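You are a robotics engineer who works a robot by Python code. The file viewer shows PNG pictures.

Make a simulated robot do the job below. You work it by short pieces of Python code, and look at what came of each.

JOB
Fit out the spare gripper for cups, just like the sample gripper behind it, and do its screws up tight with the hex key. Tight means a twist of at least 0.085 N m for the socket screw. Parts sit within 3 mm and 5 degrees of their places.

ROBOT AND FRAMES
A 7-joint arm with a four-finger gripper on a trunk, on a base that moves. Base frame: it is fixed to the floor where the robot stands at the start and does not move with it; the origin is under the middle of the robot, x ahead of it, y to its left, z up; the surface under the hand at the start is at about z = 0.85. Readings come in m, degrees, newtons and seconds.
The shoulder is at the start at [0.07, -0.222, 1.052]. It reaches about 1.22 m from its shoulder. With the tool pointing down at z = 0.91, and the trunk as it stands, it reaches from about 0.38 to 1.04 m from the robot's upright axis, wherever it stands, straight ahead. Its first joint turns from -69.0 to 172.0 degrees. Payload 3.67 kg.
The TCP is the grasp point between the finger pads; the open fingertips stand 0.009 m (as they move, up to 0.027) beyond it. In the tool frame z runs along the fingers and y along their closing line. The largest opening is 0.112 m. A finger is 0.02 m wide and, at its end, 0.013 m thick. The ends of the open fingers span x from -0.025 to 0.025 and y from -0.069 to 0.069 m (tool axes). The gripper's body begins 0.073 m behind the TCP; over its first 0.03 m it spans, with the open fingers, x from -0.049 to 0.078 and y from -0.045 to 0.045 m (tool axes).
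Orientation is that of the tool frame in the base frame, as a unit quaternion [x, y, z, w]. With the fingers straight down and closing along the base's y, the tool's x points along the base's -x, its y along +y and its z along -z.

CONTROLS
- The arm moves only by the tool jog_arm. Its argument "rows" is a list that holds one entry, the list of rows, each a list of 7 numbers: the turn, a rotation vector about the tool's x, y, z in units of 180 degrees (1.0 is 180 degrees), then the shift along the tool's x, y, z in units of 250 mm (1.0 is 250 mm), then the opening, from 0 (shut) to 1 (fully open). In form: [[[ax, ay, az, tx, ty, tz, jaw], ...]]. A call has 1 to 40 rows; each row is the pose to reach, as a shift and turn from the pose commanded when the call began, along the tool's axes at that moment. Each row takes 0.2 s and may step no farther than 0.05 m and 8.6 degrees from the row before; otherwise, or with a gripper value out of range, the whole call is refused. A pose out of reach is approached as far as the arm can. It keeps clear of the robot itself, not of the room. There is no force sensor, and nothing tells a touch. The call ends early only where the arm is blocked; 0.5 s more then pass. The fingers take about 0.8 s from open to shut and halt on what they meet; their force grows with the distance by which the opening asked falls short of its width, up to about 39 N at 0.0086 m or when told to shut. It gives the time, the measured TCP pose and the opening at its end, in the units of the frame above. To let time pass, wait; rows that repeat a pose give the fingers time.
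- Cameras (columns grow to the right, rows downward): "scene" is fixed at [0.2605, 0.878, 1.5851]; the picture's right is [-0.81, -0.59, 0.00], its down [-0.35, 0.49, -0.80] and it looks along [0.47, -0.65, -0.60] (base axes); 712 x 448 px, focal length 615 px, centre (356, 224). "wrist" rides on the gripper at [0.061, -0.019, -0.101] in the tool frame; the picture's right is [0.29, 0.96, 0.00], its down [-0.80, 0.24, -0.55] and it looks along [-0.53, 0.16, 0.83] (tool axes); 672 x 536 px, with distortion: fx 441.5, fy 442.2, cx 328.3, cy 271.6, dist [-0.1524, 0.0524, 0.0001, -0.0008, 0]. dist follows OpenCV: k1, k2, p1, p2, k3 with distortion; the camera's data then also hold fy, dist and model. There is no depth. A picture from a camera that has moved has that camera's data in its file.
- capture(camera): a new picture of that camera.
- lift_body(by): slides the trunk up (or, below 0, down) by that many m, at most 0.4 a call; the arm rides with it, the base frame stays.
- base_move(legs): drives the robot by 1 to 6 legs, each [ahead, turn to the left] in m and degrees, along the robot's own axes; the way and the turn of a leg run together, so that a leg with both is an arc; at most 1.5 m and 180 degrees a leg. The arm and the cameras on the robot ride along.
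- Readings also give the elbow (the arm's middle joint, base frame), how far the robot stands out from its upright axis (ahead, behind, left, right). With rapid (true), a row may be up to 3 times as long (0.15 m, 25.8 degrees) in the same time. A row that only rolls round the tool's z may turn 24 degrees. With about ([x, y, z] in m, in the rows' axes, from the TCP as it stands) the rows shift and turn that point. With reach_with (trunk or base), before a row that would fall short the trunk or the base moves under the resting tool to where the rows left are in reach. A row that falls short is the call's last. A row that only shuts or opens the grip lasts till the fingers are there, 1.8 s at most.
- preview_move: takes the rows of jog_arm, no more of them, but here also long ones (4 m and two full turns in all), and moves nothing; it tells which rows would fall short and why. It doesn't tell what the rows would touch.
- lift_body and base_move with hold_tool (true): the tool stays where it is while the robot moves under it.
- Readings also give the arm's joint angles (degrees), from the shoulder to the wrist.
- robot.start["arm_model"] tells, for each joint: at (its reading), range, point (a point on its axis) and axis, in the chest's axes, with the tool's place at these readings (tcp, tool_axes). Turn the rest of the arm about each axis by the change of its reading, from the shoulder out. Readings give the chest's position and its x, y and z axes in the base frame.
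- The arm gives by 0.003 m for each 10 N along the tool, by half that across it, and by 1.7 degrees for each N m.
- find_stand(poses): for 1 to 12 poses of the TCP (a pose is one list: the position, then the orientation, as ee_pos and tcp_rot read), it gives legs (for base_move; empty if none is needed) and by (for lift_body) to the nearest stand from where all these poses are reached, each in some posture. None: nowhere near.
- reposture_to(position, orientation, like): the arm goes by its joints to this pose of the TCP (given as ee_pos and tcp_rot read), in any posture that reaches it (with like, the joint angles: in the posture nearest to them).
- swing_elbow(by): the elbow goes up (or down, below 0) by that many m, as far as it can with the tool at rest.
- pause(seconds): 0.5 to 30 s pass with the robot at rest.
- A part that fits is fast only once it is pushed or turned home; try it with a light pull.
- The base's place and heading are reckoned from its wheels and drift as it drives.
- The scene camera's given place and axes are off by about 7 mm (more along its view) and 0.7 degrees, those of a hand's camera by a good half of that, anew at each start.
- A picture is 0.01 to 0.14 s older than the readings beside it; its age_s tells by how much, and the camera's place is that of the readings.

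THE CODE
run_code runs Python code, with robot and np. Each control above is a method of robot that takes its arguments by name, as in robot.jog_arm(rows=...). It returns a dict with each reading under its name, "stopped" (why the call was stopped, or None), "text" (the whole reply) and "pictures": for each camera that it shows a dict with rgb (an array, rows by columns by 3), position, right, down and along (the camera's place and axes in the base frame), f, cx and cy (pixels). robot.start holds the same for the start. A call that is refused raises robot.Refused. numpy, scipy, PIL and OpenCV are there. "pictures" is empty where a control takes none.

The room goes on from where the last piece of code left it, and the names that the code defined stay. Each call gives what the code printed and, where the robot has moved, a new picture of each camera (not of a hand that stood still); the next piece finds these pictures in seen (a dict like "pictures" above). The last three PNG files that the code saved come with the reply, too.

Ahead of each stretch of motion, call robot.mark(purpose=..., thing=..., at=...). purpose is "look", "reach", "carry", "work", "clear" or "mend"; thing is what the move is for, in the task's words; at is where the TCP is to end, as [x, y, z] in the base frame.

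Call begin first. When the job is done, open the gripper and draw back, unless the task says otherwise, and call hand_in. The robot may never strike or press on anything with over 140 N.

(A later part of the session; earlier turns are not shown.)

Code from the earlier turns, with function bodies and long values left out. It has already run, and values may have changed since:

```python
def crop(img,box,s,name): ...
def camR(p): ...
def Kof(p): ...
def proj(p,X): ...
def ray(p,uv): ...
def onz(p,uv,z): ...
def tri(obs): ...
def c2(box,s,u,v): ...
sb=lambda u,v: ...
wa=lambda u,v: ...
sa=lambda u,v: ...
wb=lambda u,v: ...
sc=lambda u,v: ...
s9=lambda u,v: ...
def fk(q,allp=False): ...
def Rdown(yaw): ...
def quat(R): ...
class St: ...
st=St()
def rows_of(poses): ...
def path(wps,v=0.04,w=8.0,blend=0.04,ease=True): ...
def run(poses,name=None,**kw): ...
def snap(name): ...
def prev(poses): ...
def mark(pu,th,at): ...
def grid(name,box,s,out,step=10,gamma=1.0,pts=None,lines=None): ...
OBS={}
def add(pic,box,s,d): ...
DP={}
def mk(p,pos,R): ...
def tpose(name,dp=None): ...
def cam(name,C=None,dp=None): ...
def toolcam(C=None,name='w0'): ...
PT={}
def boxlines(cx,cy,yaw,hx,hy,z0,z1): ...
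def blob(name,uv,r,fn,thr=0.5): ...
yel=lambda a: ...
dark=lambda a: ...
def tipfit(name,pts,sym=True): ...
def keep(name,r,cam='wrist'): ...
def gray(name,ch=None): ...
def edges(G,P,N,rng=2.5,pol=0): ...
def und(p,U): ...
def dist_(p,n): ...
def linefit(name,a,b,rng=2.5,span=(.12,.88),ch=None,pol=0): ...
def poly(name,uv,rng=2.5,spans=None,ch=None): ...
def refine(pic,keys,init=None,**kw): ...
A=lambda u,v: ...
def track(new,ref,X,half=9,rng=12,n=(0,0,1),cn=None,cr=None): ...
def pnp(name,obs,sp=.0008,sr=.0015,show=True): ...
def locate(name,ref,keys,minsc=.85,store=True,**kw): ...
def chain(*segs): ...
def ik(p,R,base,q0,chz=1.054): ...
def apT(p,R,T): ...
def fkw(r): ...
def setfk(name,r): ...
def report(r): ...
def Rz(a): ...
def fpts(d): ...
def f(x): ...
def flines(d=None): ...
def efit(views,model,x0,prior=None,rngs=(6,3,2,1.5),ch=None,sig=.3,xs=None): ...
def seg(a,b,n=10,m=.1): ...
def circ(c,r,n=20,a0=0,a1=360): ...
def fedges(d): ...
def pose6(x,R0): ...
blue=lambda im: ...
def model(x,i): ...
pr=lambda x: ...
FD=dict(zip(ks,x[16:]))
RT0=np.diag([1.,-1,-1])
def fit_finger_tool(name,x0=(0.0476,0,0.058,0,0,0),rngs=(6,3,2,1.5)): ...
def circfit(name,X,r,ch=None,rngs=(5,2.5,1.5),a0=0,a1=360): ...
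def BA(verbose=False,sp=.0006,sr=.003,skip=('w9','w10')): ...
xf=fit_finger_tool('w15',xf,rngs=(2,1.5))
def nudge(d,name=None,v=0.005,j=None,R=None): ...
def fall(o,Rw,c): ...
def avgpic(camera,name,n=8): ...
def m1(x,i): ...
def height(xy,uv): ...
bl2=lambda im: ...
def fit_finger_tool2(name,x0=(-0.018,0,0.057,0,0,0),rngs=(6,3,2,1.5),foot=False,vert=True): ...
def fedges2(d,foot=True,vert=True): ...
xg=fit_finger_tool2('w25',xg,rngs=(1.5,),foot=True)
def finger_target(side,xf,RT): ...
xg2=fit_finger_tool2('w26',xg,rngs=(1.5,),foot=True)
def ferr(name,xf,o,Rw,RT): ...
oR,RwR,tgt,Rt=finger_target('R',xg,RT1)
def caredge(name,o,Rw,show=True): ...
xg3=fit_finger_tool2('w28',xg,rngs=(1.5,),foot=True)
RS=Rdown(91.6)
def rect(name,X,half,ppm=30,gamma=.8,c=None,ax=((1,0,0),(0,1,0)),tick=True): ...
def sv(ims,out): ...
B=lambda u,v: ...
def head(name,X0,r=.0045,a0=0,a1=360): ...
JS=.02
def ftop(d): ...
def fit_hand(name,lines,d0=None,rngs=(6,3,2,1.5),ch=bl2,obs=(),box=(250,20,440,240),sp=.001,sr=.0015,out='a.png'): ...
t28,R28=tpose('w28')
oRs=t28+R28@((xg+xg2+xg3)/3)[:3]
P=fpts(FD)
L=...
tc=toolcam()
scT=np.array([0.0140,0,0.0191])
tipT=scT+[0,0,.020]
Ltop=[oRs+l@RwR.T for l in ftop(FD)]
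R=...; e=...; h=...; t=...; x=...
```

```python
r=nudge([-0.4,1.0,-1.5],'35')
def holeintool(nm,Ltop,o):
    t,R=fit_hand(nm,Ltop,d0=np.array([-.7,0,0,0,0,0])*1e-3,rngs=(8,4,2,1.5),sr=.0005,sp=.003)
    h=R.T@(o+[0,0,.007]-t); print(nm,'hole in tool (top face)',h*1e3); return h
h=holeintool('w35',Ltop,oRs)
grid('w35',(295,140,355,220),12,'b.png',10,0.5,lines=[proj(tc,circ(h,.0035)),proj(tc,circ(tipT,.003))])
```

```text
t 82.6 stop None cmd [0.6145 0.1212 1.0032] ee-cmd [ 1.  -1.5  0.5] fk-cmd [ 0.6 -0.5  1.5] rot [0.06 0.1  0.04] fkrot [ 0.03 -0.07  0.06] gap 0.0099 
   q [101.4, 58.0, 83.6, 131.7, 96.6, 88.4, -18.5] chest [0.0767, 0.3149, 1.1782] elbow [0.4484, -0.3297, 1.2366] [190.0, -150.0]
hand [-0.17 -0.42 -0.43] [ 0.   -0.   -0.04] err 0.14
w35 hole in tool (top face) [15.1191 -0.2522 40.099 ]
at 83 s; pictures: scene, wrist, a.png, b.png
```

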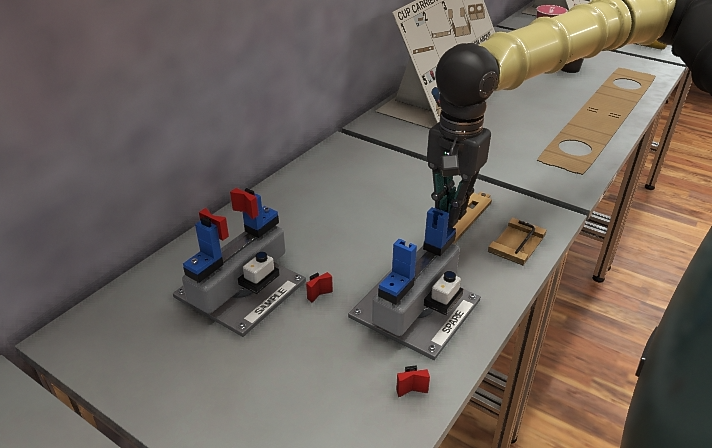

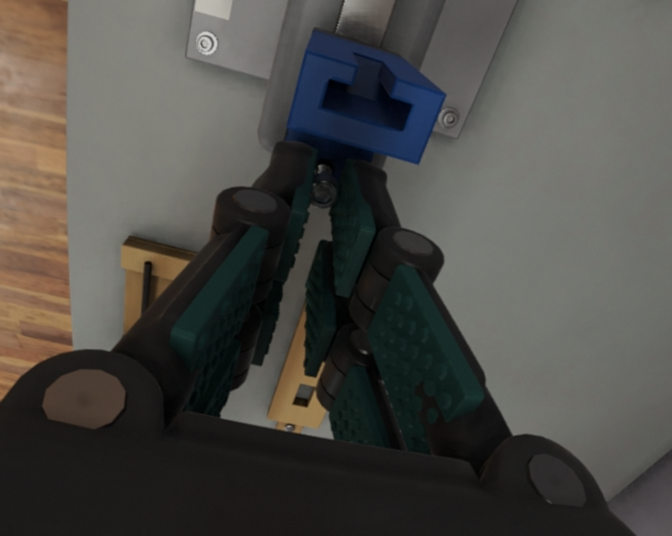

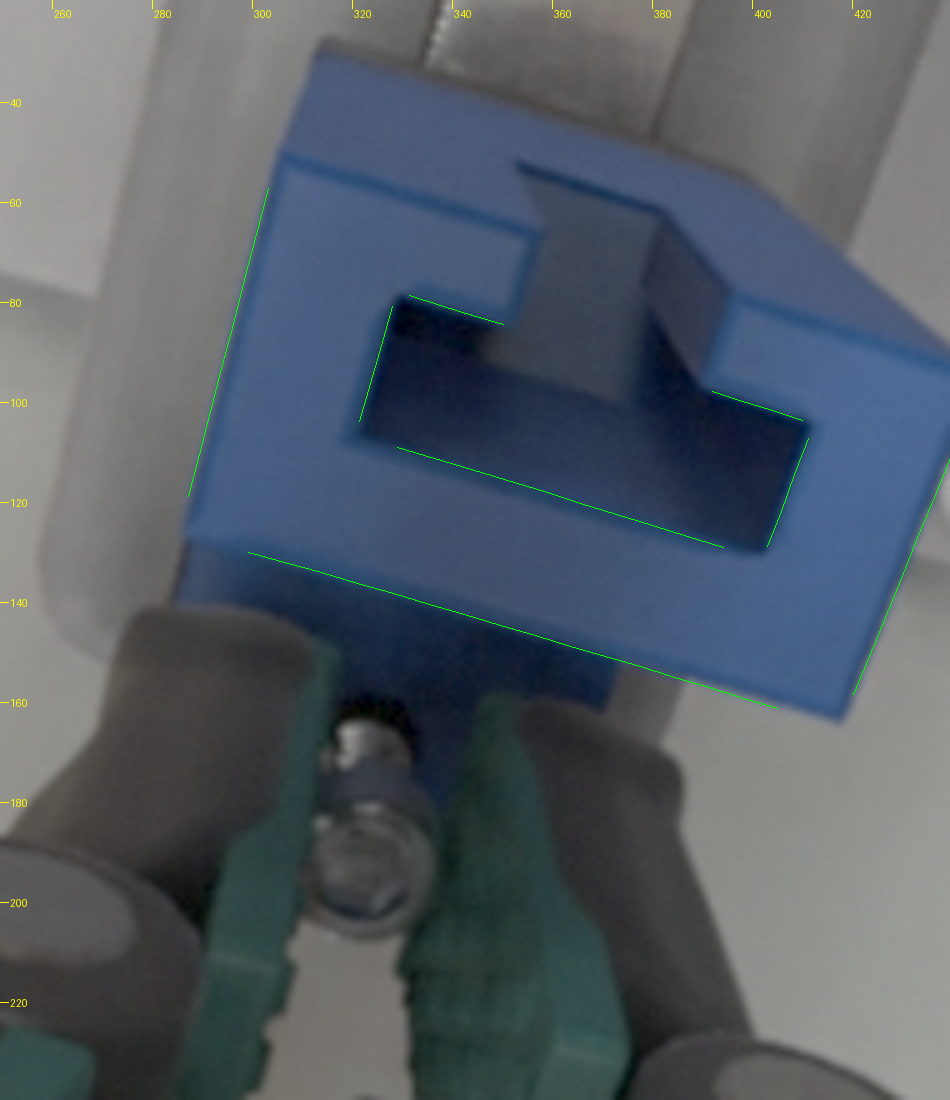

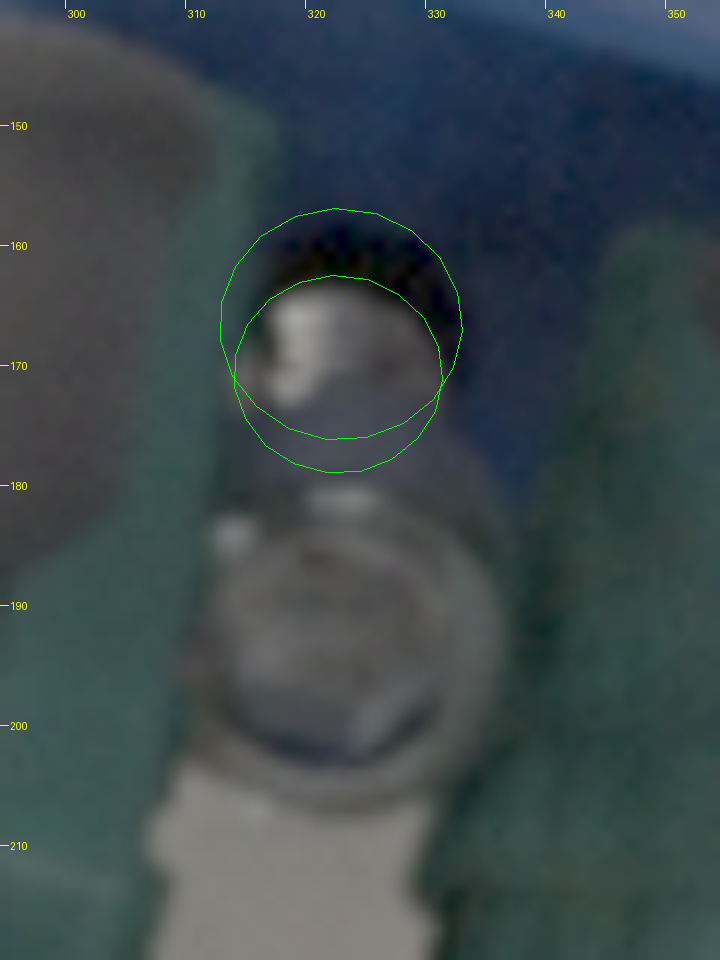

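```python
p=st.p+np.array([-0.2,0.7,0])*1e-3
r=run([(p+[0,0,-z*1e-3],RS,JS) for z in(0.3,2,5,8,10.5)],'36')
h=holeintool('w36',Ltop,oRs)
grid('w36',(295,140,355,220),12,'b.png',10,0.5,lines=[proj(tc,circ(h,.0035)),proj(tc,circ(scT,.005))])
```

```text
t 83.9 stop None cmd [0.6143 0.1219 0.9927] ee-cmd [1.3 0.2 3. ] fk-cmd [ 1.1 -0.1  3.1] rot [-0.02  0.02  0.2 ] fkrot [ 0.1  -0.04  0.13] gap 0.0099 
   q [100.8, 57.9, 83.0, 131.7, 95.7, 87.7, -18.5] chest [0.0763, 0.3151, 1.1783] elbow [0.4482, -0.3263, 1.2289] [190.0, -150.0]
hand [-0.8  -0.12 -0.41] [ 0.   -0.   -0.66] err 0.08
w36 hole in tool (top face) [13.7484 -0.0756 31.15  ]
at 84 s; pictures: scene, wrist, a.png, b.png
```

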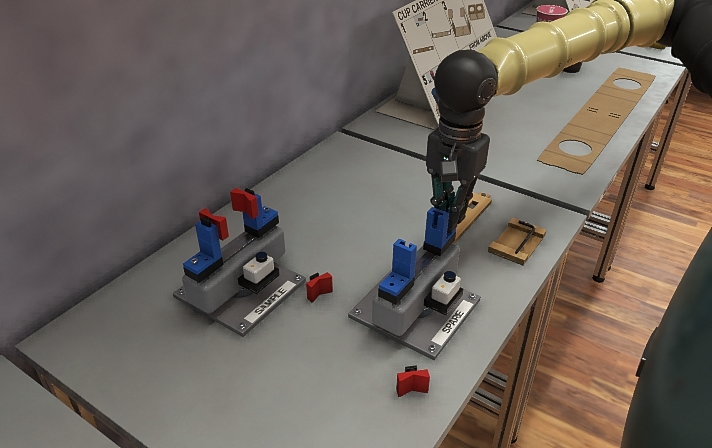

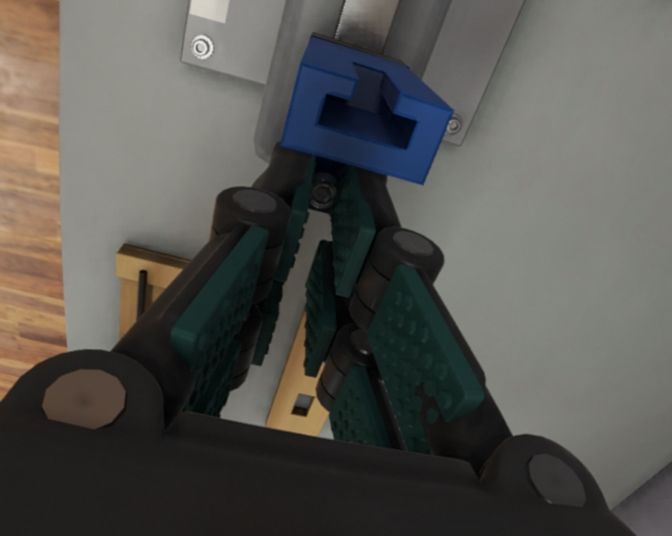

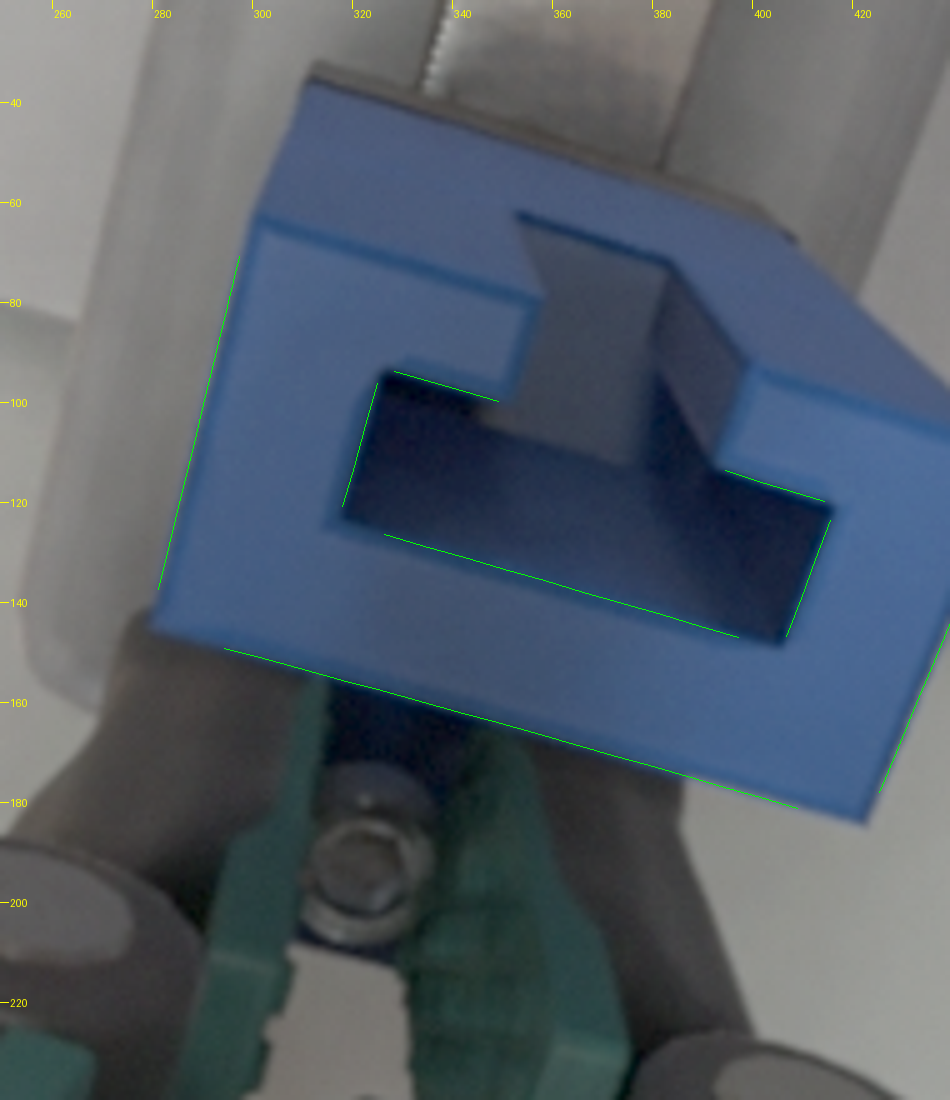

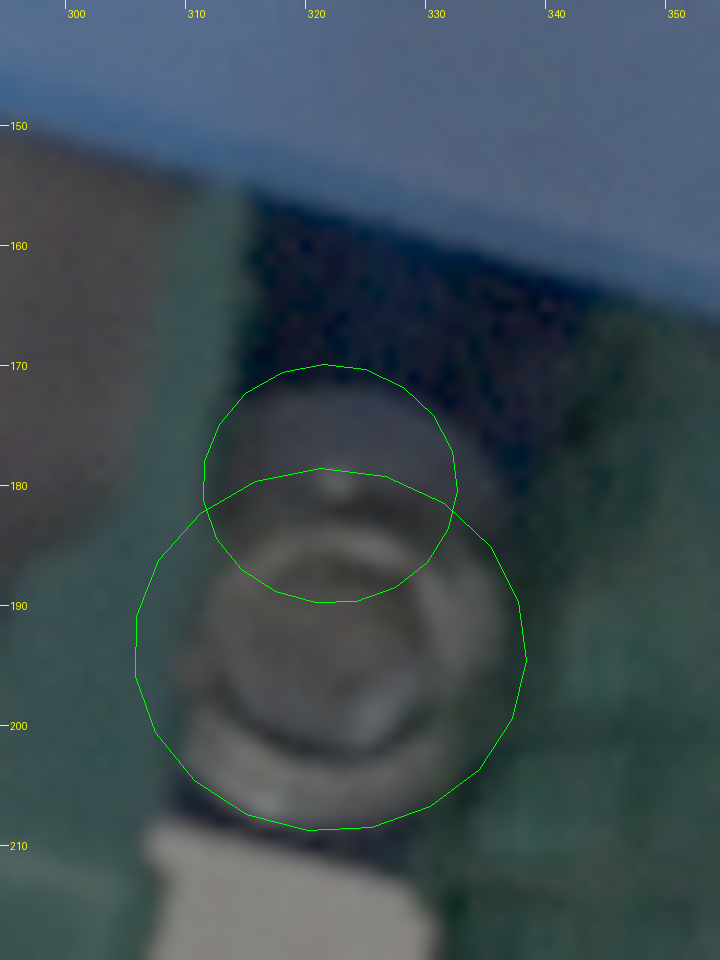

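```python
p=st.p+[0,0,0.001]
mark('clear','screw',p+[0,0,0.03])
r=run(chain([(p,RS,.17)],lambda:path([(p+[0,-0.002,0.022],RS,.2)],v=.022,ease=False)),'37')
tps=PT['scrL']+0.015*RS[:,0]
mark('reach','screw',(tps[0],tps[1],0.887))
r=run(path([((0.635,0.07,1.025),RS,.22),((tps[0],tps[1],0.97),RS,.22),((tps[0],tps[1],0.915),RS,.22)],v=.035),'38')
h=holeintool('w37',Ltop,oRs)
grid('w37',(280,110,370,220),9,'b.png',10,0.5,lines=[proj(tc,circ(h,.0035)),proj(tc,circ(h+[0,0,-.012],.005))])
grid('w38',(230,160,400,380),5,'c.png',20,0.7,pts=[proj(cam('w38'),PT[k])[0] for k in('scrL','nailL')]+[proj(cam('w38'),np.r_[PT['scrR'][:2],.859])[0]])
```

```text
t 85.6 stop None cmd [0.6143 0.1199 1.0157] ee-cmd [ 0.8 -0.3  1.3] fk-cmd [-0.5 -1.   0.8] rot [0.22 0.11 0.04] fkrot [0.17 0.19 0.16] gap 0.0222 
   q [101.7, 58.2, 84.7, 131.6, 97.9, 89.3, -18.8] chest [0.0767, 0.3141, 1.1793] elbow [0.444, -0.3275, 1.238] [190.0, -150.0]
t 87.5 stop None cmd [0.6676 0.0246 0.915 ] ee-cmd [ 1.8 -0.6  2.6] fk-cmd [ 1.5 -2.   3.4] rot [0.06 0.1  0.12] fkrot [-0.03  0.18  0.01] gap 0.0242 
   q [97.0, 65.3, 78.1, 124.2, 89.4, 83.9, -33.1] chest [0.0774, 0.3137, 1.1694] elbow [0.3946, -0.3628, 1.1916] [200.0, -140.0]
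hand [ 0.34  0.34 -0.2 ] [ 0.   -0.   -0.02] err 0.12
w37 hole in tool (top face) [15.9879  0.8536 52.1152]
at 87 s; pictures: scene, wrist, a.png, b.png, c.png
```

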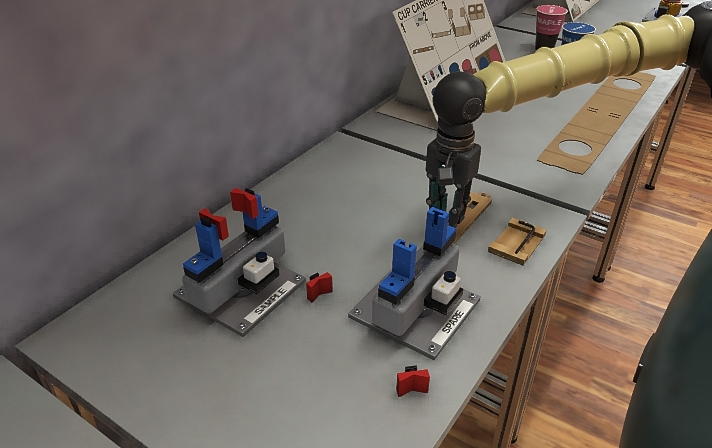

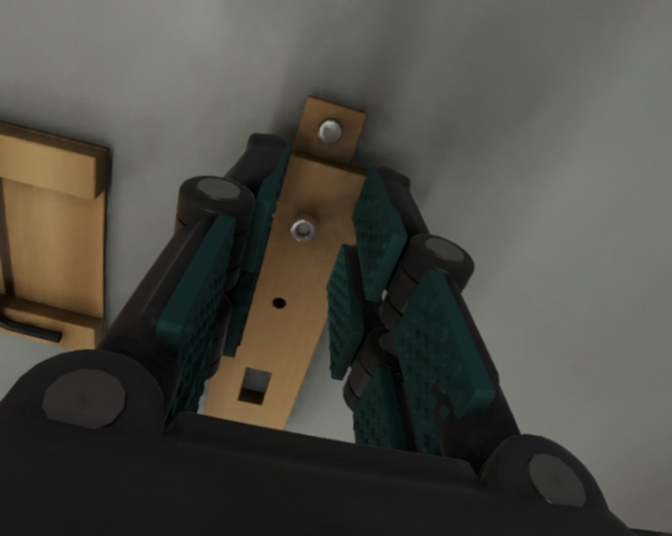

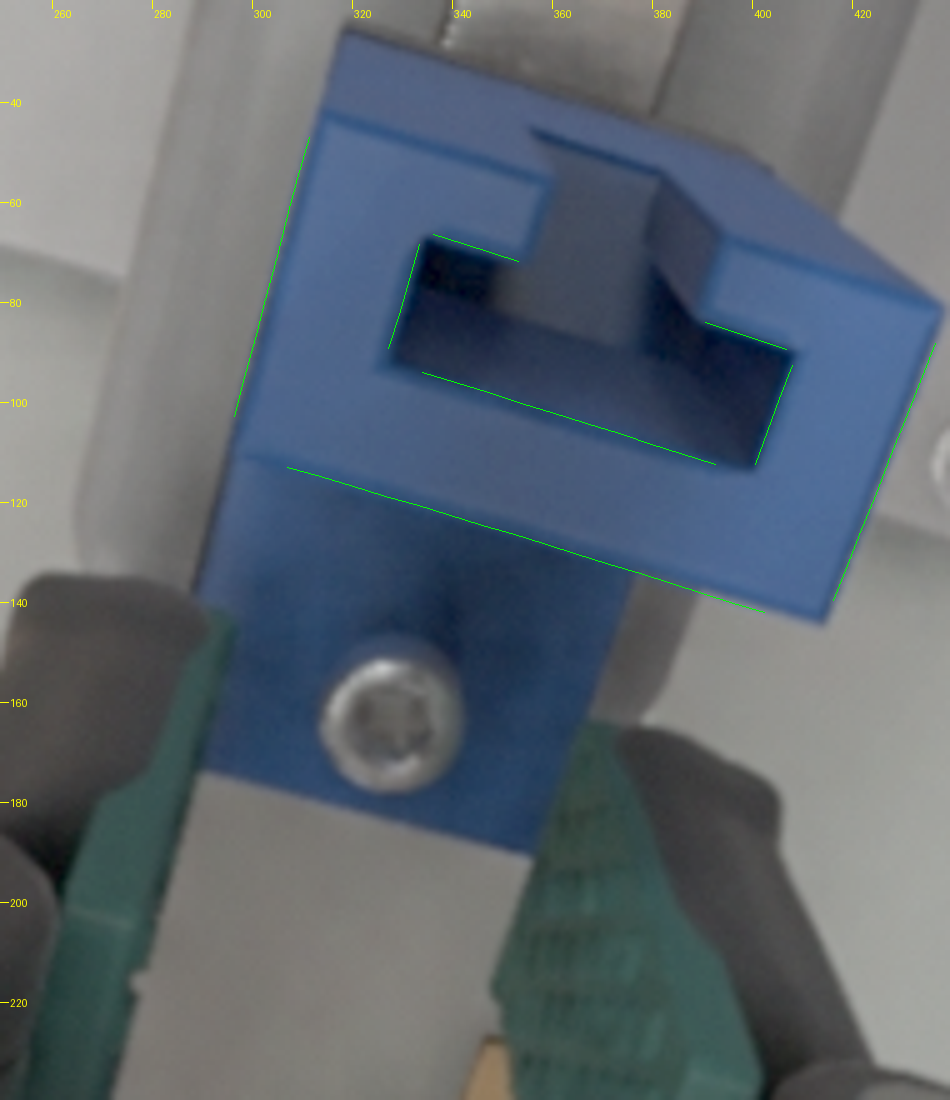

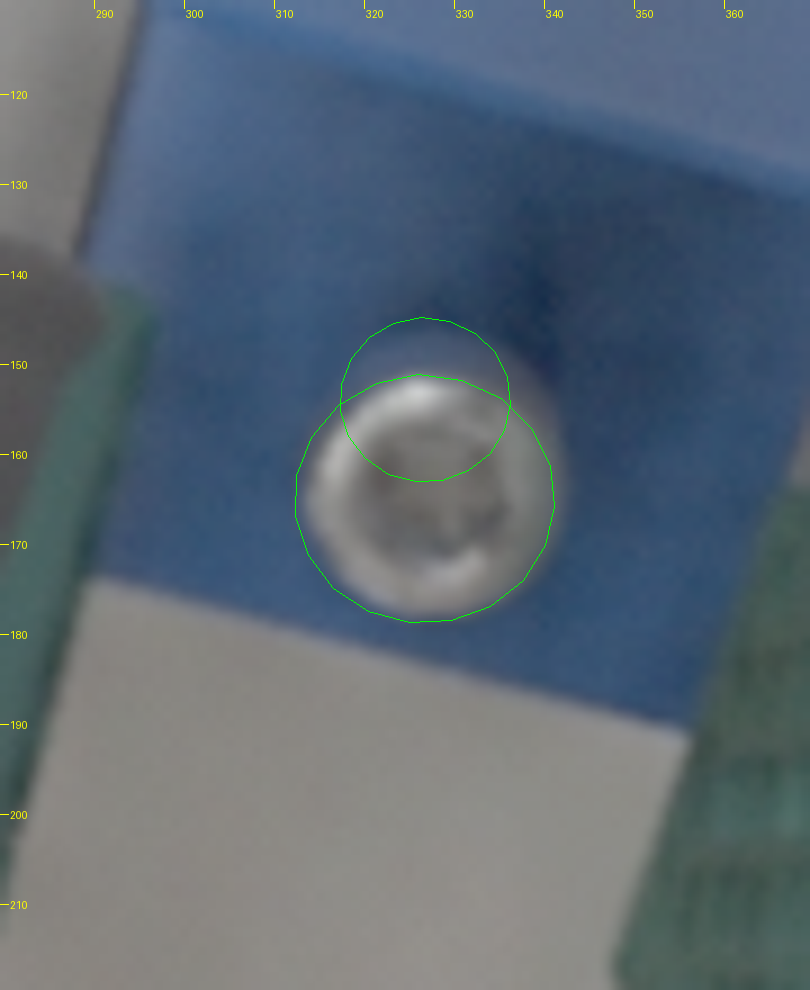

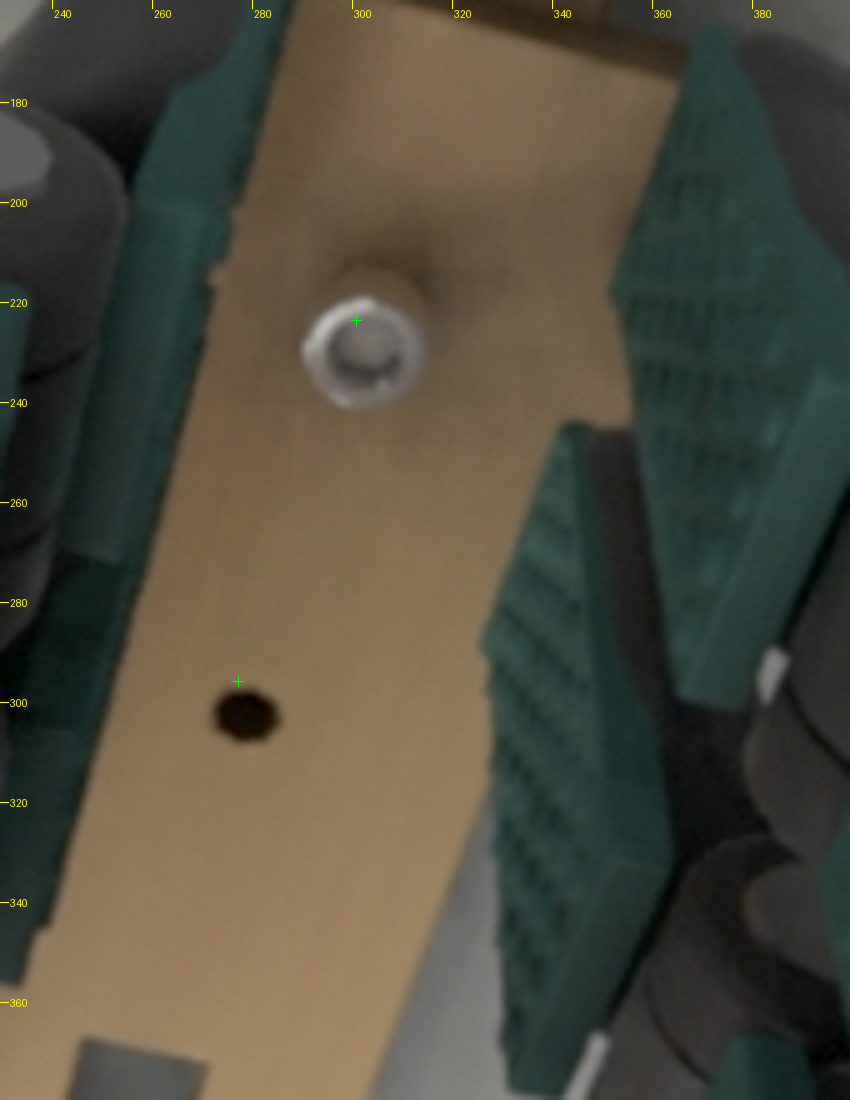

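```python
OBS['shR']={'w38':blob('w38',(279,302.5),11,dark),'s33':blob('s33',(458.7,218.5),4,dark)}
add('w38',(230,160),5,dict(scrL=(364,353)))
for k in('nailL','tabL0','tabL1'):
    u,sc_=track('w38','w3' if k!='nailL' else 'w4',PT[k],half=12 if k=='nailL' else 8); print(k,u,sc_,u-proj(cam('w38'),PT[k])[0]); 
    if sc_>.85: OBS[k]['w38']=u
BA(['scrL','shR','nailL'])
t,R=tpose('w38'); print(t-st.p,R.T@(PT['scrL']-t))
u,rr,e=circfit('w38',PT['shR'],.0033,rngs=(2,1.5)); print('hole r',rr)
tps=PT['scrL']+0.0145*RS[:,0]; err=t-st.p
r=run(path([(np.r_[tps[:2]-err[:2],0.8868],RS,.15)],v=0.012),'39')
t,R=locate('w39','w38',['scrL','nailL','tabL0','tabL1','shR'],half=12,store=False,minsc=.7); print('screw in tool',R.T@(PT['scrL']-t)*1e3,t)
grid('w39',(250,200,380,330),7,'a.png',20,0.6,lines=[proj(cam('w39'),circ(PT['scrL'],.005))])
```

```text
nailL [337.3862 119.5756] 0.5162562727928162 [10.5956 -5.619 ]
tabL0 [317.8306  88.679 ] 0.8407793045043945 [13.5624 -1.0666]
tabL1 [368.3448 103.9417] 0.9166221618652344 [ 3.2007 -3.139 ]
mount [  66.6009  -13.6722 -106.0637] [0.139  0.1548 0.2391] scene [ 0.001  -0.008  -0.0156] [-0.5204 -0.0925  0.172 ] T [-5.4834  0.4684 -0.1287] [ 0.0472  0.0185 -0.0497] g [ 0.1254 -0.1493  0.3326  0.0434] rms 0.6807550965371335 tool res 0.6
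w0 [-0.1  0.1 -0. ] [-0.08 -0.05  0.08]; w1 [-0.  -0.2 -0.3] [-0.13  0.11  0.08]; w2 [-0.4 -0.2 -0.4] [-0.06 -0.01  0.01]; w3 [-0.1  0.4 -0.1] [-0.04  0.16 -0.05]; w4 [0.3 0.5 0.1] [-0.02 -0.02  0.02]; w6 [-0.8  0.3 -0.4] [-0.07  0.03  0.07]; w7 [0.1 0.4 0.1] [ 0.05 -0.    0.02]; w8 [ 0.6 -0.5  1.1] [0.04 0.02 0.04]; w11 [ 0.4 -0.7  0.2] [-0.08 -0.11 -0.2 ]; w12 [-0.3  0.2 -0.3] [0.03 0.11 0.05]; w13 [-0.9  0.3 -0.1] [ 0.05  0.1  -0.01]; w16 [0.2 0.  0.5] [-0.16 -0.17 -0.03]; w17 [ 0.3 -0.3  0.4] [-0.14 -0.09  0.07]; w23 [1.  0.3 0.4] [-0.05 -0.16 -0.03]; w26 [0.4 0.2 0.6] [-0.01  0.12  0.02]; w30 [-0.2 -0.3 -0.4] [-0.02  0.01 -0.  ]; w38 [-0.4 -0.5 -2.2] [-0.04 -0.03 -0.23]
boltR [0.5455 0.1471 0.8638] {'w1': (-0.2, -0.1), 'w0': (-0.4, 1.3), 'w2': (-0.3, 0.1), 's0': (-0.2, 0.1), 'w6': (0.2, -0.4), 'w7': (-0.1, 0.1), 'w8': (-0.1, 0.0), 'w26': (-0.3, -0.8)}
nailL [0.6665 0.0463 0.8567] {'w1': (-0.1, 0.0), 'w2': (0.0, 0.2), 'w3': (0.2, -0.1), 'w4': (-0.2, -0.1), 'w16': (-0.2, -0.1), 'w17': (0.2, 0.1)}
tabL1 [0.6785 0.0572 0.8534] {'w1': (0.8, 0.5), 'w2': (0.4, 0.0), 'w3': (0.0, -0.3), 'w4': (0.3, -0.3), 'w16': (0.3, -0.3), 'w38': (0.1, 1.7)}
scrL [0.6677 0.0092 0.8705] {'w2': (-0.5, 0.0), 's0': (0.2, 0.0), 'w4': (-0.0, 0.3), 'w16': (0.1, 0.6), 'w30': (-0.1, 0.2), 'w38': (-0.2, -2.7)}
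shR [ 0.669 -0.037  0.86 ] {'w38': (0.0, -0.0), 's33': (0.0, -0.0)}
[ 0.0006 -0.0029  0.0006] [-0.0125 -0.0006  0.0451]
hole r 0.0030476489258401884
t 89.1 stop None cmd [0.6667 0.0265 0.8868] ee-cmd [ 0.7 -0.1  0.5] fk-cmd [ 0.4 -1.3  1.7] rot [ 0.2   0.34 -0.03] fkrot [ 0.12  0.38 -0.06] gap 0.017 
   q [95.3, 64.8, 76.3, 124.0, 87.2, 81.5, -32.6] chest [0.0774, 0.3141, 1.1699] elbow [0.401, -0.3609, 1.182] [200.0, -140.0]
pnp w39 [ 0.19 -1.21 -0.55] [ 0.08 -0.01 -0.11] res [ 0.2  0.  -0.5  0.2 -0.3 -0.8  8.3  1.9 -0.1 -0.6]
screw in tool [-14.9539   0.1843  17.4618] [0.6673 0.024  0.888 ]
at 89 s; pictures: scene, wrist, a.png
```

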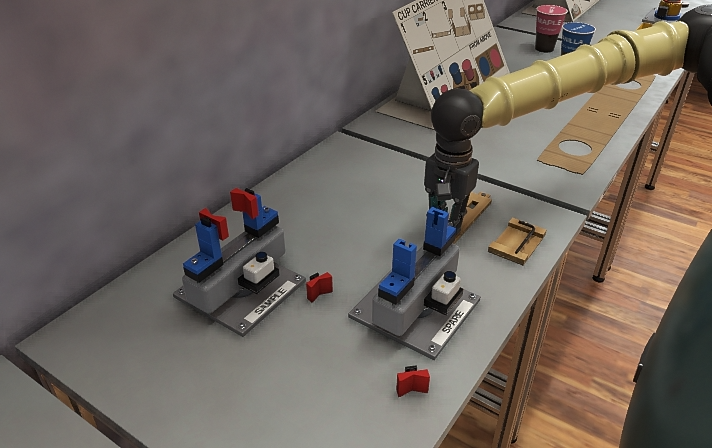

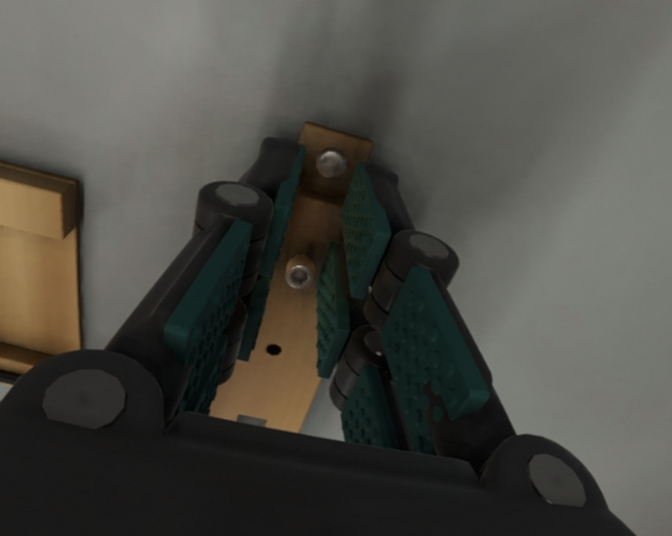

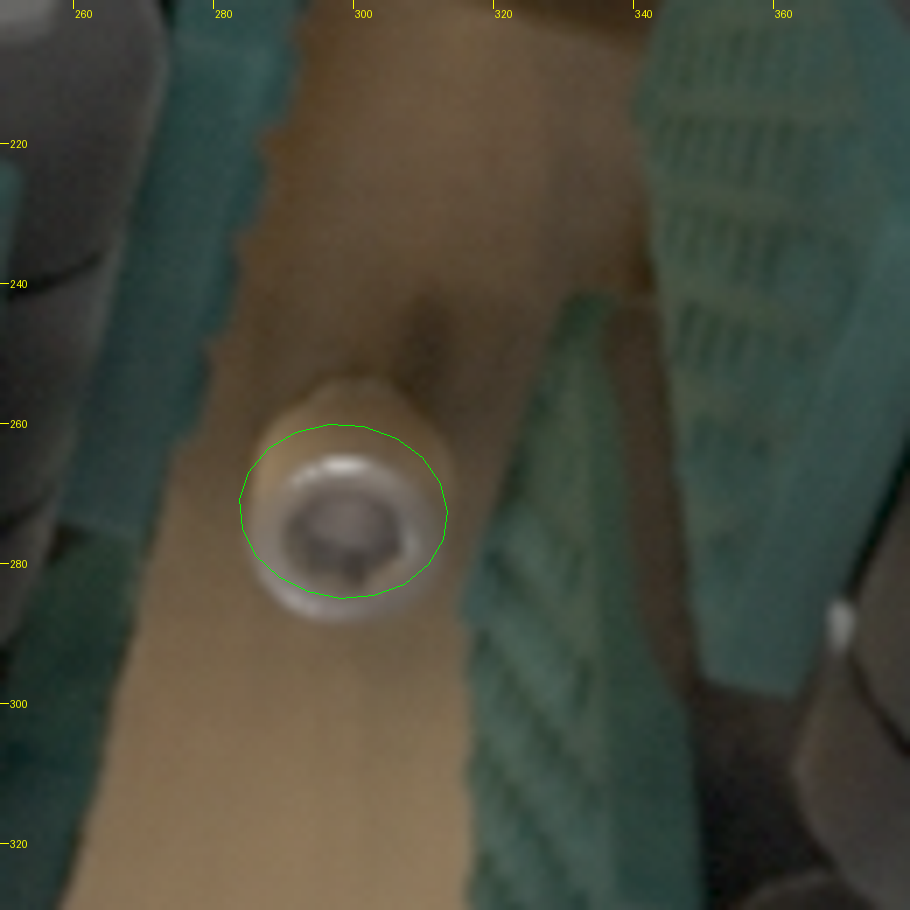

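```python
OBS['tabL1'].pop('w38')
grid('w38',(280,85,390,185),8,'a.png',10,0.7)
grid('w39',(280,110,390,210),8,'b.png',10,0.7)
```

```text
at 89 s; pictures: a.png, b.png
```

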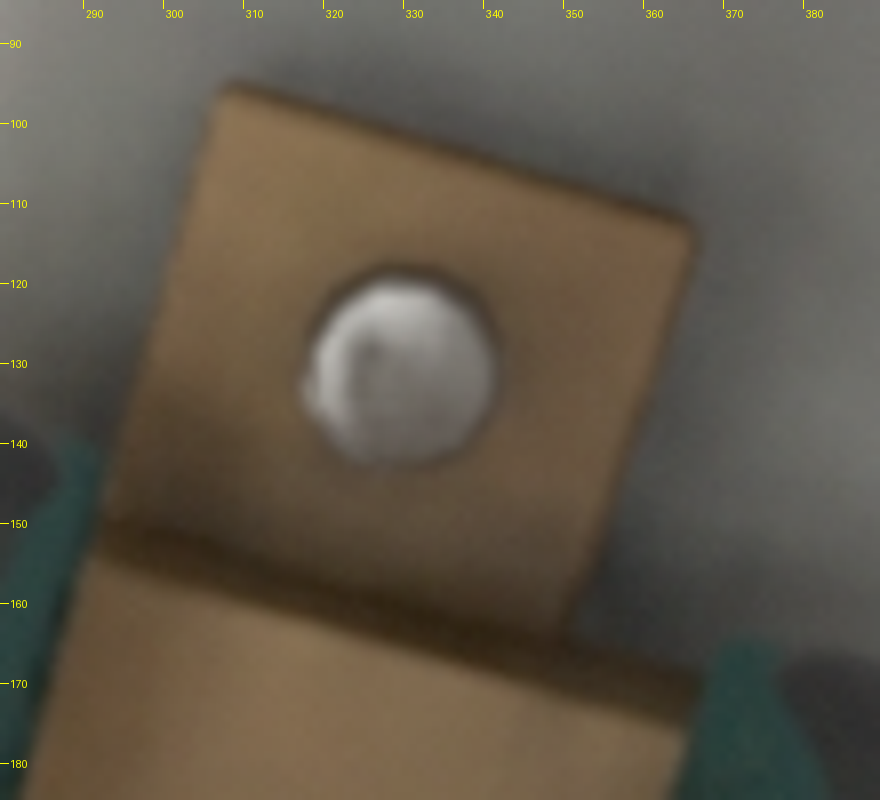

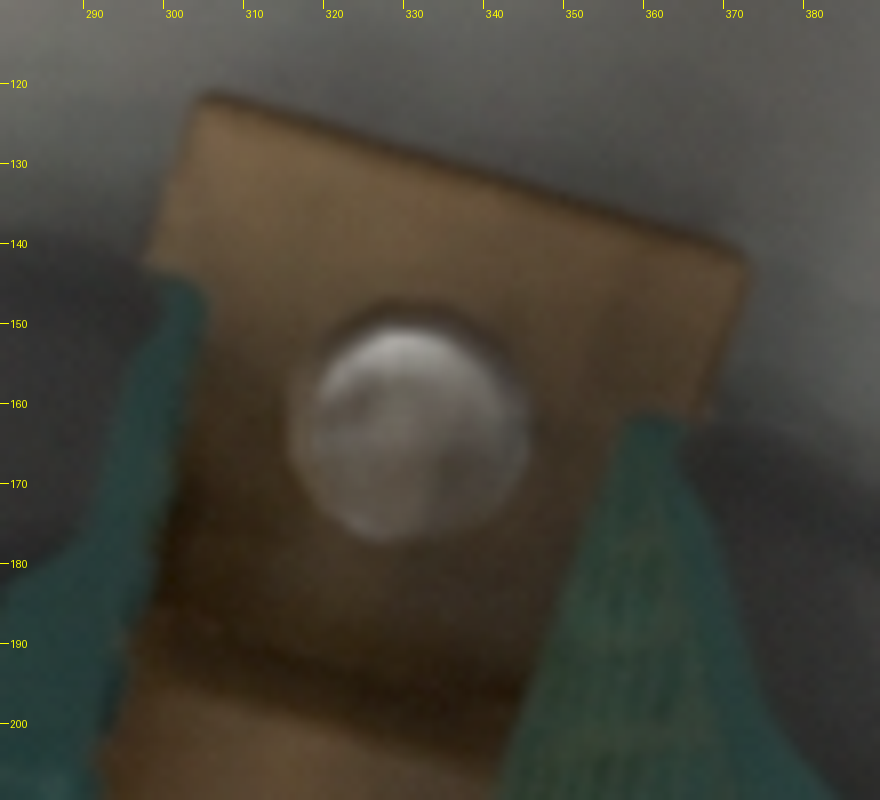

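```python
add('w38',(280,85),8,dict(nailL=(401,376),tabL0=(216,91),tabL1=(703,237)))
add('w39',(280,110),8,dict(nailL=(410,434),tabL0=(194,103),tabL1=(754,266)))
add('w39',(250,200),7,dict(scrL=(344,535)))
OBS['shR']['w39']=blob('w39',(273.5,349.5),11,dark)
BA(['scrL','shR','nailL'],skip=('w9','w10','w8'))
t,R=tpose('w39'); scT2=R.T@(PT['scrL']-t); print('screw in tool',scT2*1e3,t)
r=run([(st.p,RS,.02)],'40')
grid('w40',(250,200,380,330),7,'a.png',20,0.55,lines=[proj(toolcam(),circ(scT2*[1,0,1],.005))])
```

```text
mount [  66.708   -13.6286 -106.1486] [0.1819 0.137  0.2137] scene [ 0.0009 -0.0078 -0.0141] [-0.4893 -0.0336  0.2195] T [-5.4227  1.059   0.2502] [ 0.0414  0.0487 -0.0155] g [ 0.1539 -0.1462  0.3898  0.069 ] rms 0.5786296467964515 tool res 0.7
w0 [-0.2  0.2  0.1] [-0.05 -0.03  0.1 ]; w1 [ 0.  -0.2 -0. ] [-0.12  0.12  0.08]; w2 [-0.2 -0.4 -0.4] [-0.04 -0.02 -0.  ]; w3 [ 0.1  0.1 -0. ] [-0.08  0.12 -0.13]; w4 [0.5 0.2 0.1] [-0.04 -0.07 -0.07]; w6 [-0.7  0.3 -0.3] [-0.06  0.05  0.08]; w7 [0.1 0.4 0.2] [ 0.05 -0.    0.02]; w11 [ 0.4 -0.5  0.3] [-0.05 -0.12 -0.16]; w12 [-0.3  0.1 -0.3] [0.01 0.12 0.02]; w13 [-0.6  0.3 -0.1] [ 0.05  0.08 -0.01]; w16 [ 0.4 -0.5  0.4] [-0.14 -0.2  -0.05]; w17 [ 0.4 -0.7  0.1] [-0.16 -0.15  0.07]; w23 [1.2 0.1 0.3] [-0.03 -0.17 -0.03]; w26 [ 0.5 -0.2  0.4] [-0.04  0.07  0.01]; w30 [-0.1 -0.8 -0.2] [-0.05  0.01  0.01]; w38 [-0.9  1.2 -0.6] [0.06 0.08 0.06]; w39 [-0.4  0.6  0.2] [0.01 0.04 0.07]
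boltR [0.5456 0.1469 0.8636] {'w1': (-0.2, -0.1), 'w0': (-0.4, 1.3), 'w2': (-0.2, 0.1), 's0': (-0.2, 0.1), 'w6': (0.1, -0.4), 'w7': (-0.2, 0.1), 'w26': (-0.2, -0.8)}
nailL [0.667  0.0461 0.8565] {'w1': (-0.0, 0.1), 'w2': (-0.1, 0.4), 'w3': (0.1, 0.1), 'w4': (-0.4, 0.2), 'w16': (-0.0, -0.1), 'w17': (0.3, 0.0), 'w38': (-0.1, 0.0), 'w39': (-0.5, -0.3)}
scrL [0.6679 0.0093 0.87  ] {'w2': (-0.1, -0.2), 's0': (0.2, 0.2), 'w4': (0.4, -0.1), 'w16': (0.1, 0.0), 'w30': (-0.1, 0.2), 'w38': (0.1, -0.1), 'w39': (0.3, 0.1)}
shR [ 0.669  -0.0356  0.8606] {'w38': (-0.0, 0.0), 's33': (-0.1, 0.1), 'w39': (-0.0, 0.0)}
screw in tool [-17.2664   0.8013  19.0534] [0.6668 0.0265 0.8891]
t 89.7 stop None cmd [0.6667 0.0265 0.8868] ee-cmd [1.3 0.8 1.2] fk-cmd [ 1.1 -0.3  3.1] rot [-0.04  0.13  0.01] fkrot [-0.12  0.11  0.01] gap 0.0097 
   q [95.4, 64.7, 76.3, 124.1, 86.9, 81.6, -32.4] chest [0.0773, 0.314, 1.1699] elbow [0.401, -0.3609, 1.182] [200.0, -140.0]
at 90 s; pictures: scene, wrist, a.png
```

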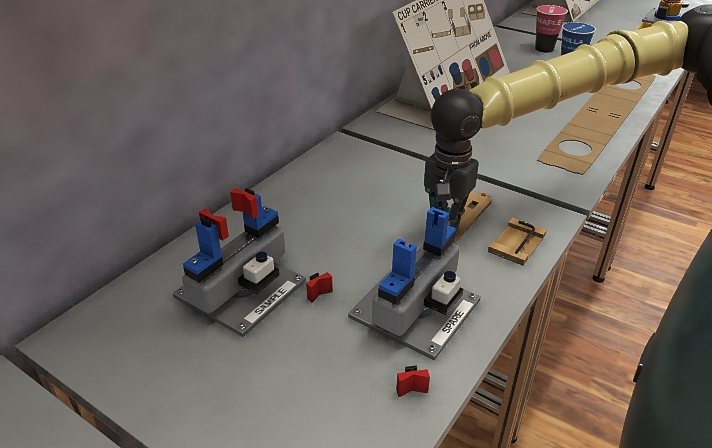

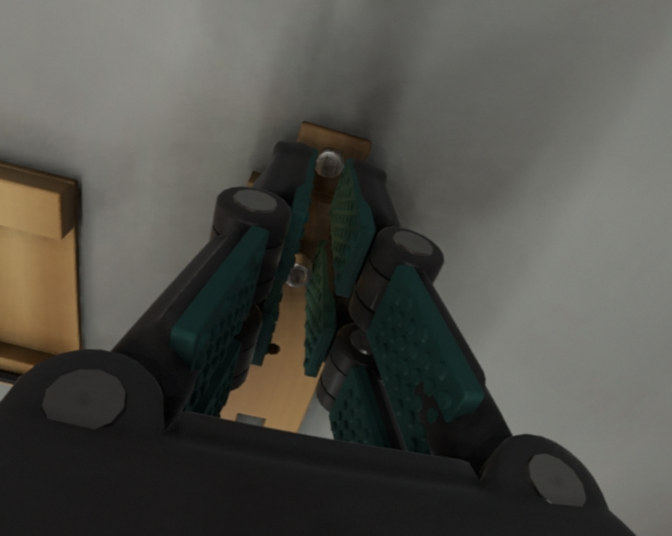

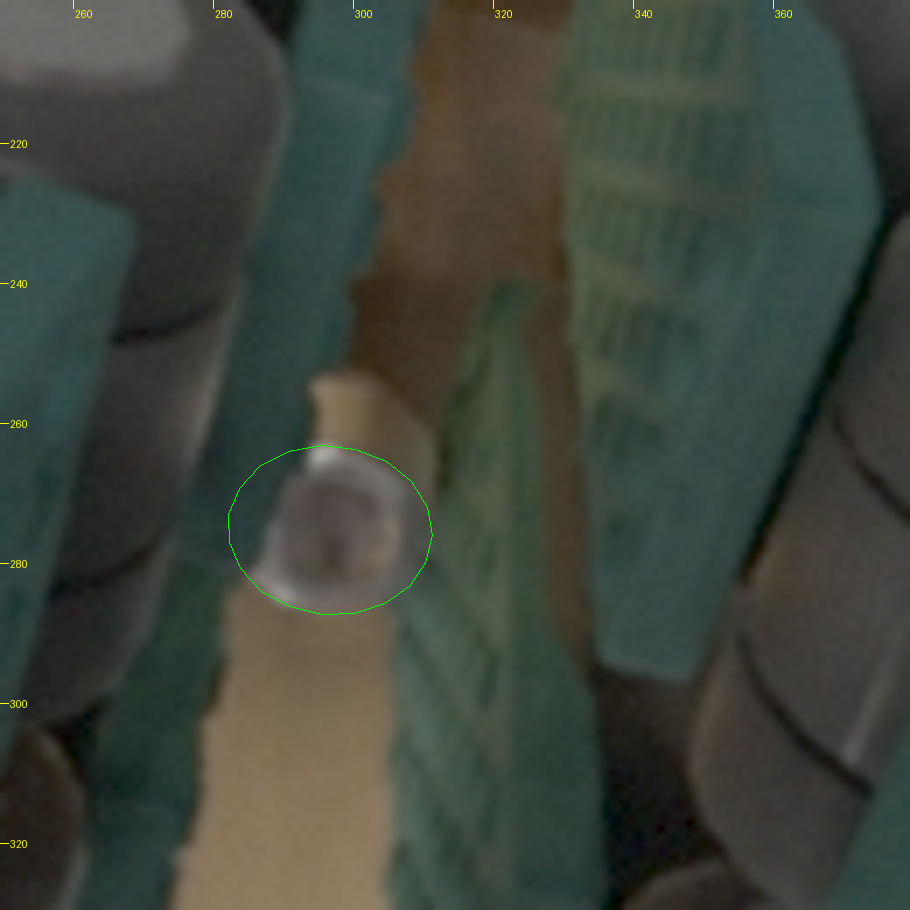

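```python
scT2=np.array([-0.0171,0,0.0191]); tipT2=scT2+[0,0,.02]
oL,RwL,_,_=finger_target('L',xf,RT0); oLs=oL+[0.0003,-0.0003,0]
tgt=oLs+[0,0,.007]-RS@tipT2; print(tgt)
mark('carry','screw',tgt+[0,0,-0.008])
p=st.p.copy()
ps=chain([(p+[0,0,0.004],RS,JS),(p+[0,0,0.014],RS,JS)],lambda:path([(p+[0.005,0,0.07],RS,JS),((0.69,0.13,1.04),RS,JS),((0.685,0.30,1.05),RS,JS),(tgt+[0.015,0.012,0.035],RS,JS),(tgt+[0,0,0.016],RS,JS)],v=.038))
r=run(ps,'41')
grid('w41',(230,180,400,400),5,'a.png',20,0.55,lines=[proj(cam('w41'),oLs+l@RwL.T) for l in flines()])
```

```text
[0.6102 0.3167 1.0033]
t 93.9 stop None cmd [0.6102 0.3167 1.0193] ee-cmd [ 0.6 -1.1  0.6] fk-cmd [ 1.3 -0.5  1.9] rot [-0.12  0.05  0.01] fkrot [-0.02  0.08 -0.02] gap 0.0097 
   q [103.7, 33.4, 84.7, 125.3, 100.7, 85.4, -0.8] chest [0.0771, 0.3145, 1.1705] elbow [0.5886, -0.1625, 1.2748] [220.0, -170.0]
at 94 s; pictures: scene, wrist, a.png
```

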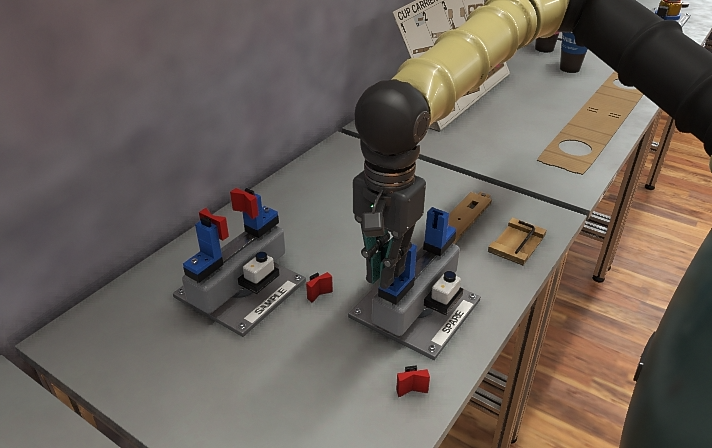

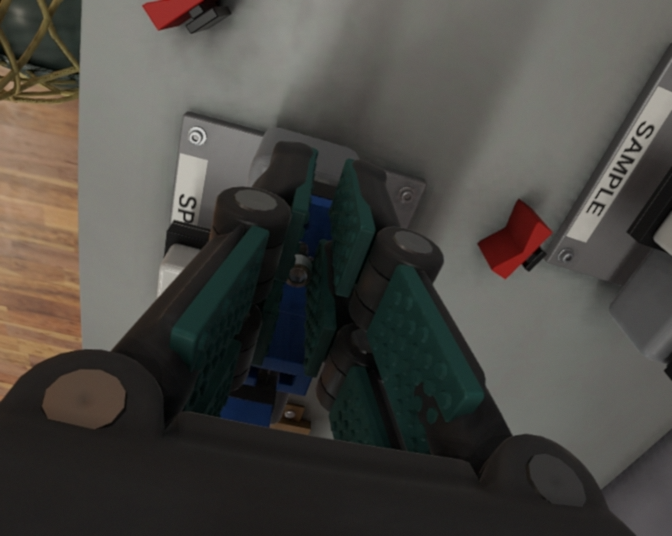

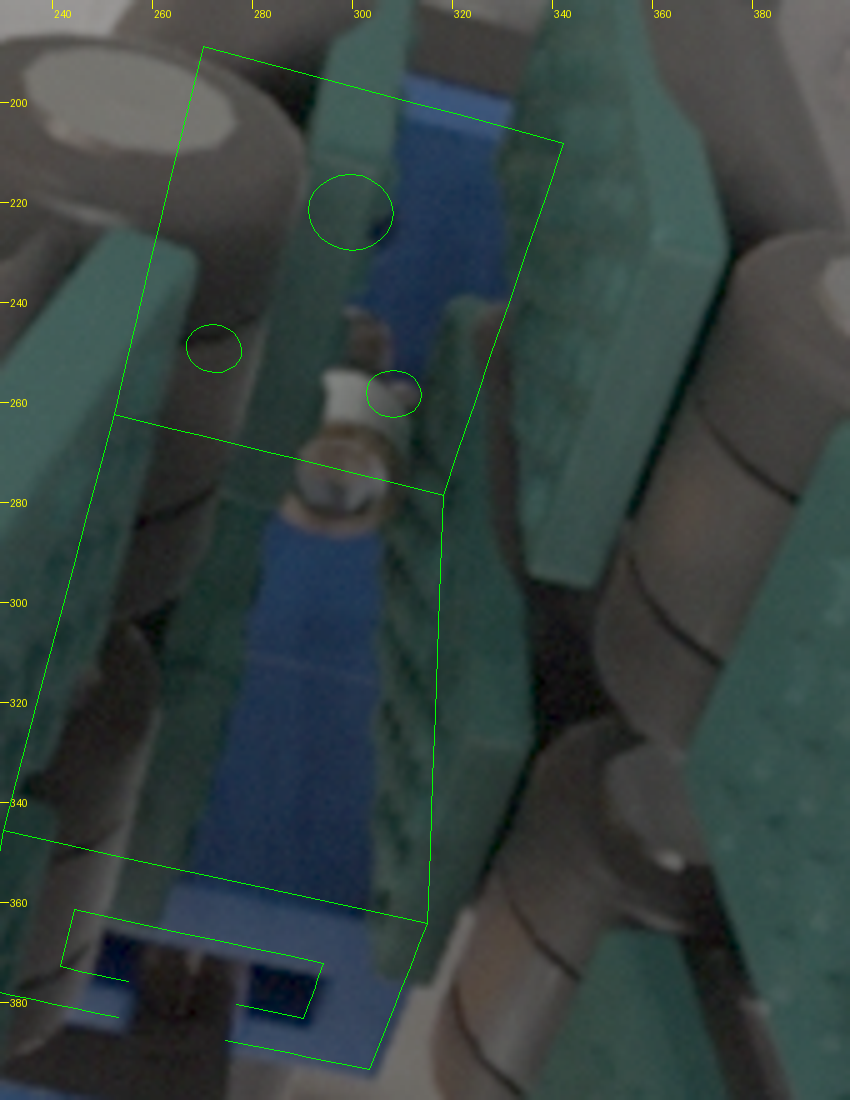

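```python
PT['SE']=onz(cam('w16'),(577,103),0.860); PT['boltL3']=onz(cam('w17'),(443,100),PT['boltL'][2])
LK2=['boltL','labL1','tS','SlabR1','SboltR','SE','boltL3']
def chkL(nm,ref):
    t,R=locate(nm,ref,LK2,half=8,store=False)
    h=R.T@(oLs+[0,0,.007]-t); print('hole in tool',h*1e3)
    c=cam(nm); Lm=[oLs+l@RwL.T for l in [seg((.011,-.002,.007),(.011,.005,.007),8),seg((.011,-.002,0),(.011,.005,0),8)]]
    P=fpts(FD)
    grid(nm,(230,180,400,420),4.5,'a.png',20,0.55,lines=[proj(c,oLs+l@RwL.T) for l in flines()+[seg(P['Eb+'],P['Eb-'])]]+[proj(toolcam(),circ(tipT2,.003))])
    return t,R,h
t,R,h=chkL('w41','w17')
```

```text
skip boltL 0.74
skip boltL3 0.62
pnp w41 [-0.3   0.06 -0.47] [-0.    0.06  0.1 ] res [-0.1  0.1  0.  -0.  -0.   0.1  0.2 -0.3 -0.1  0. ]
hole in tool [-16.6222  -0.9138  56.5028]
at 94 s; pictures: a.png
```

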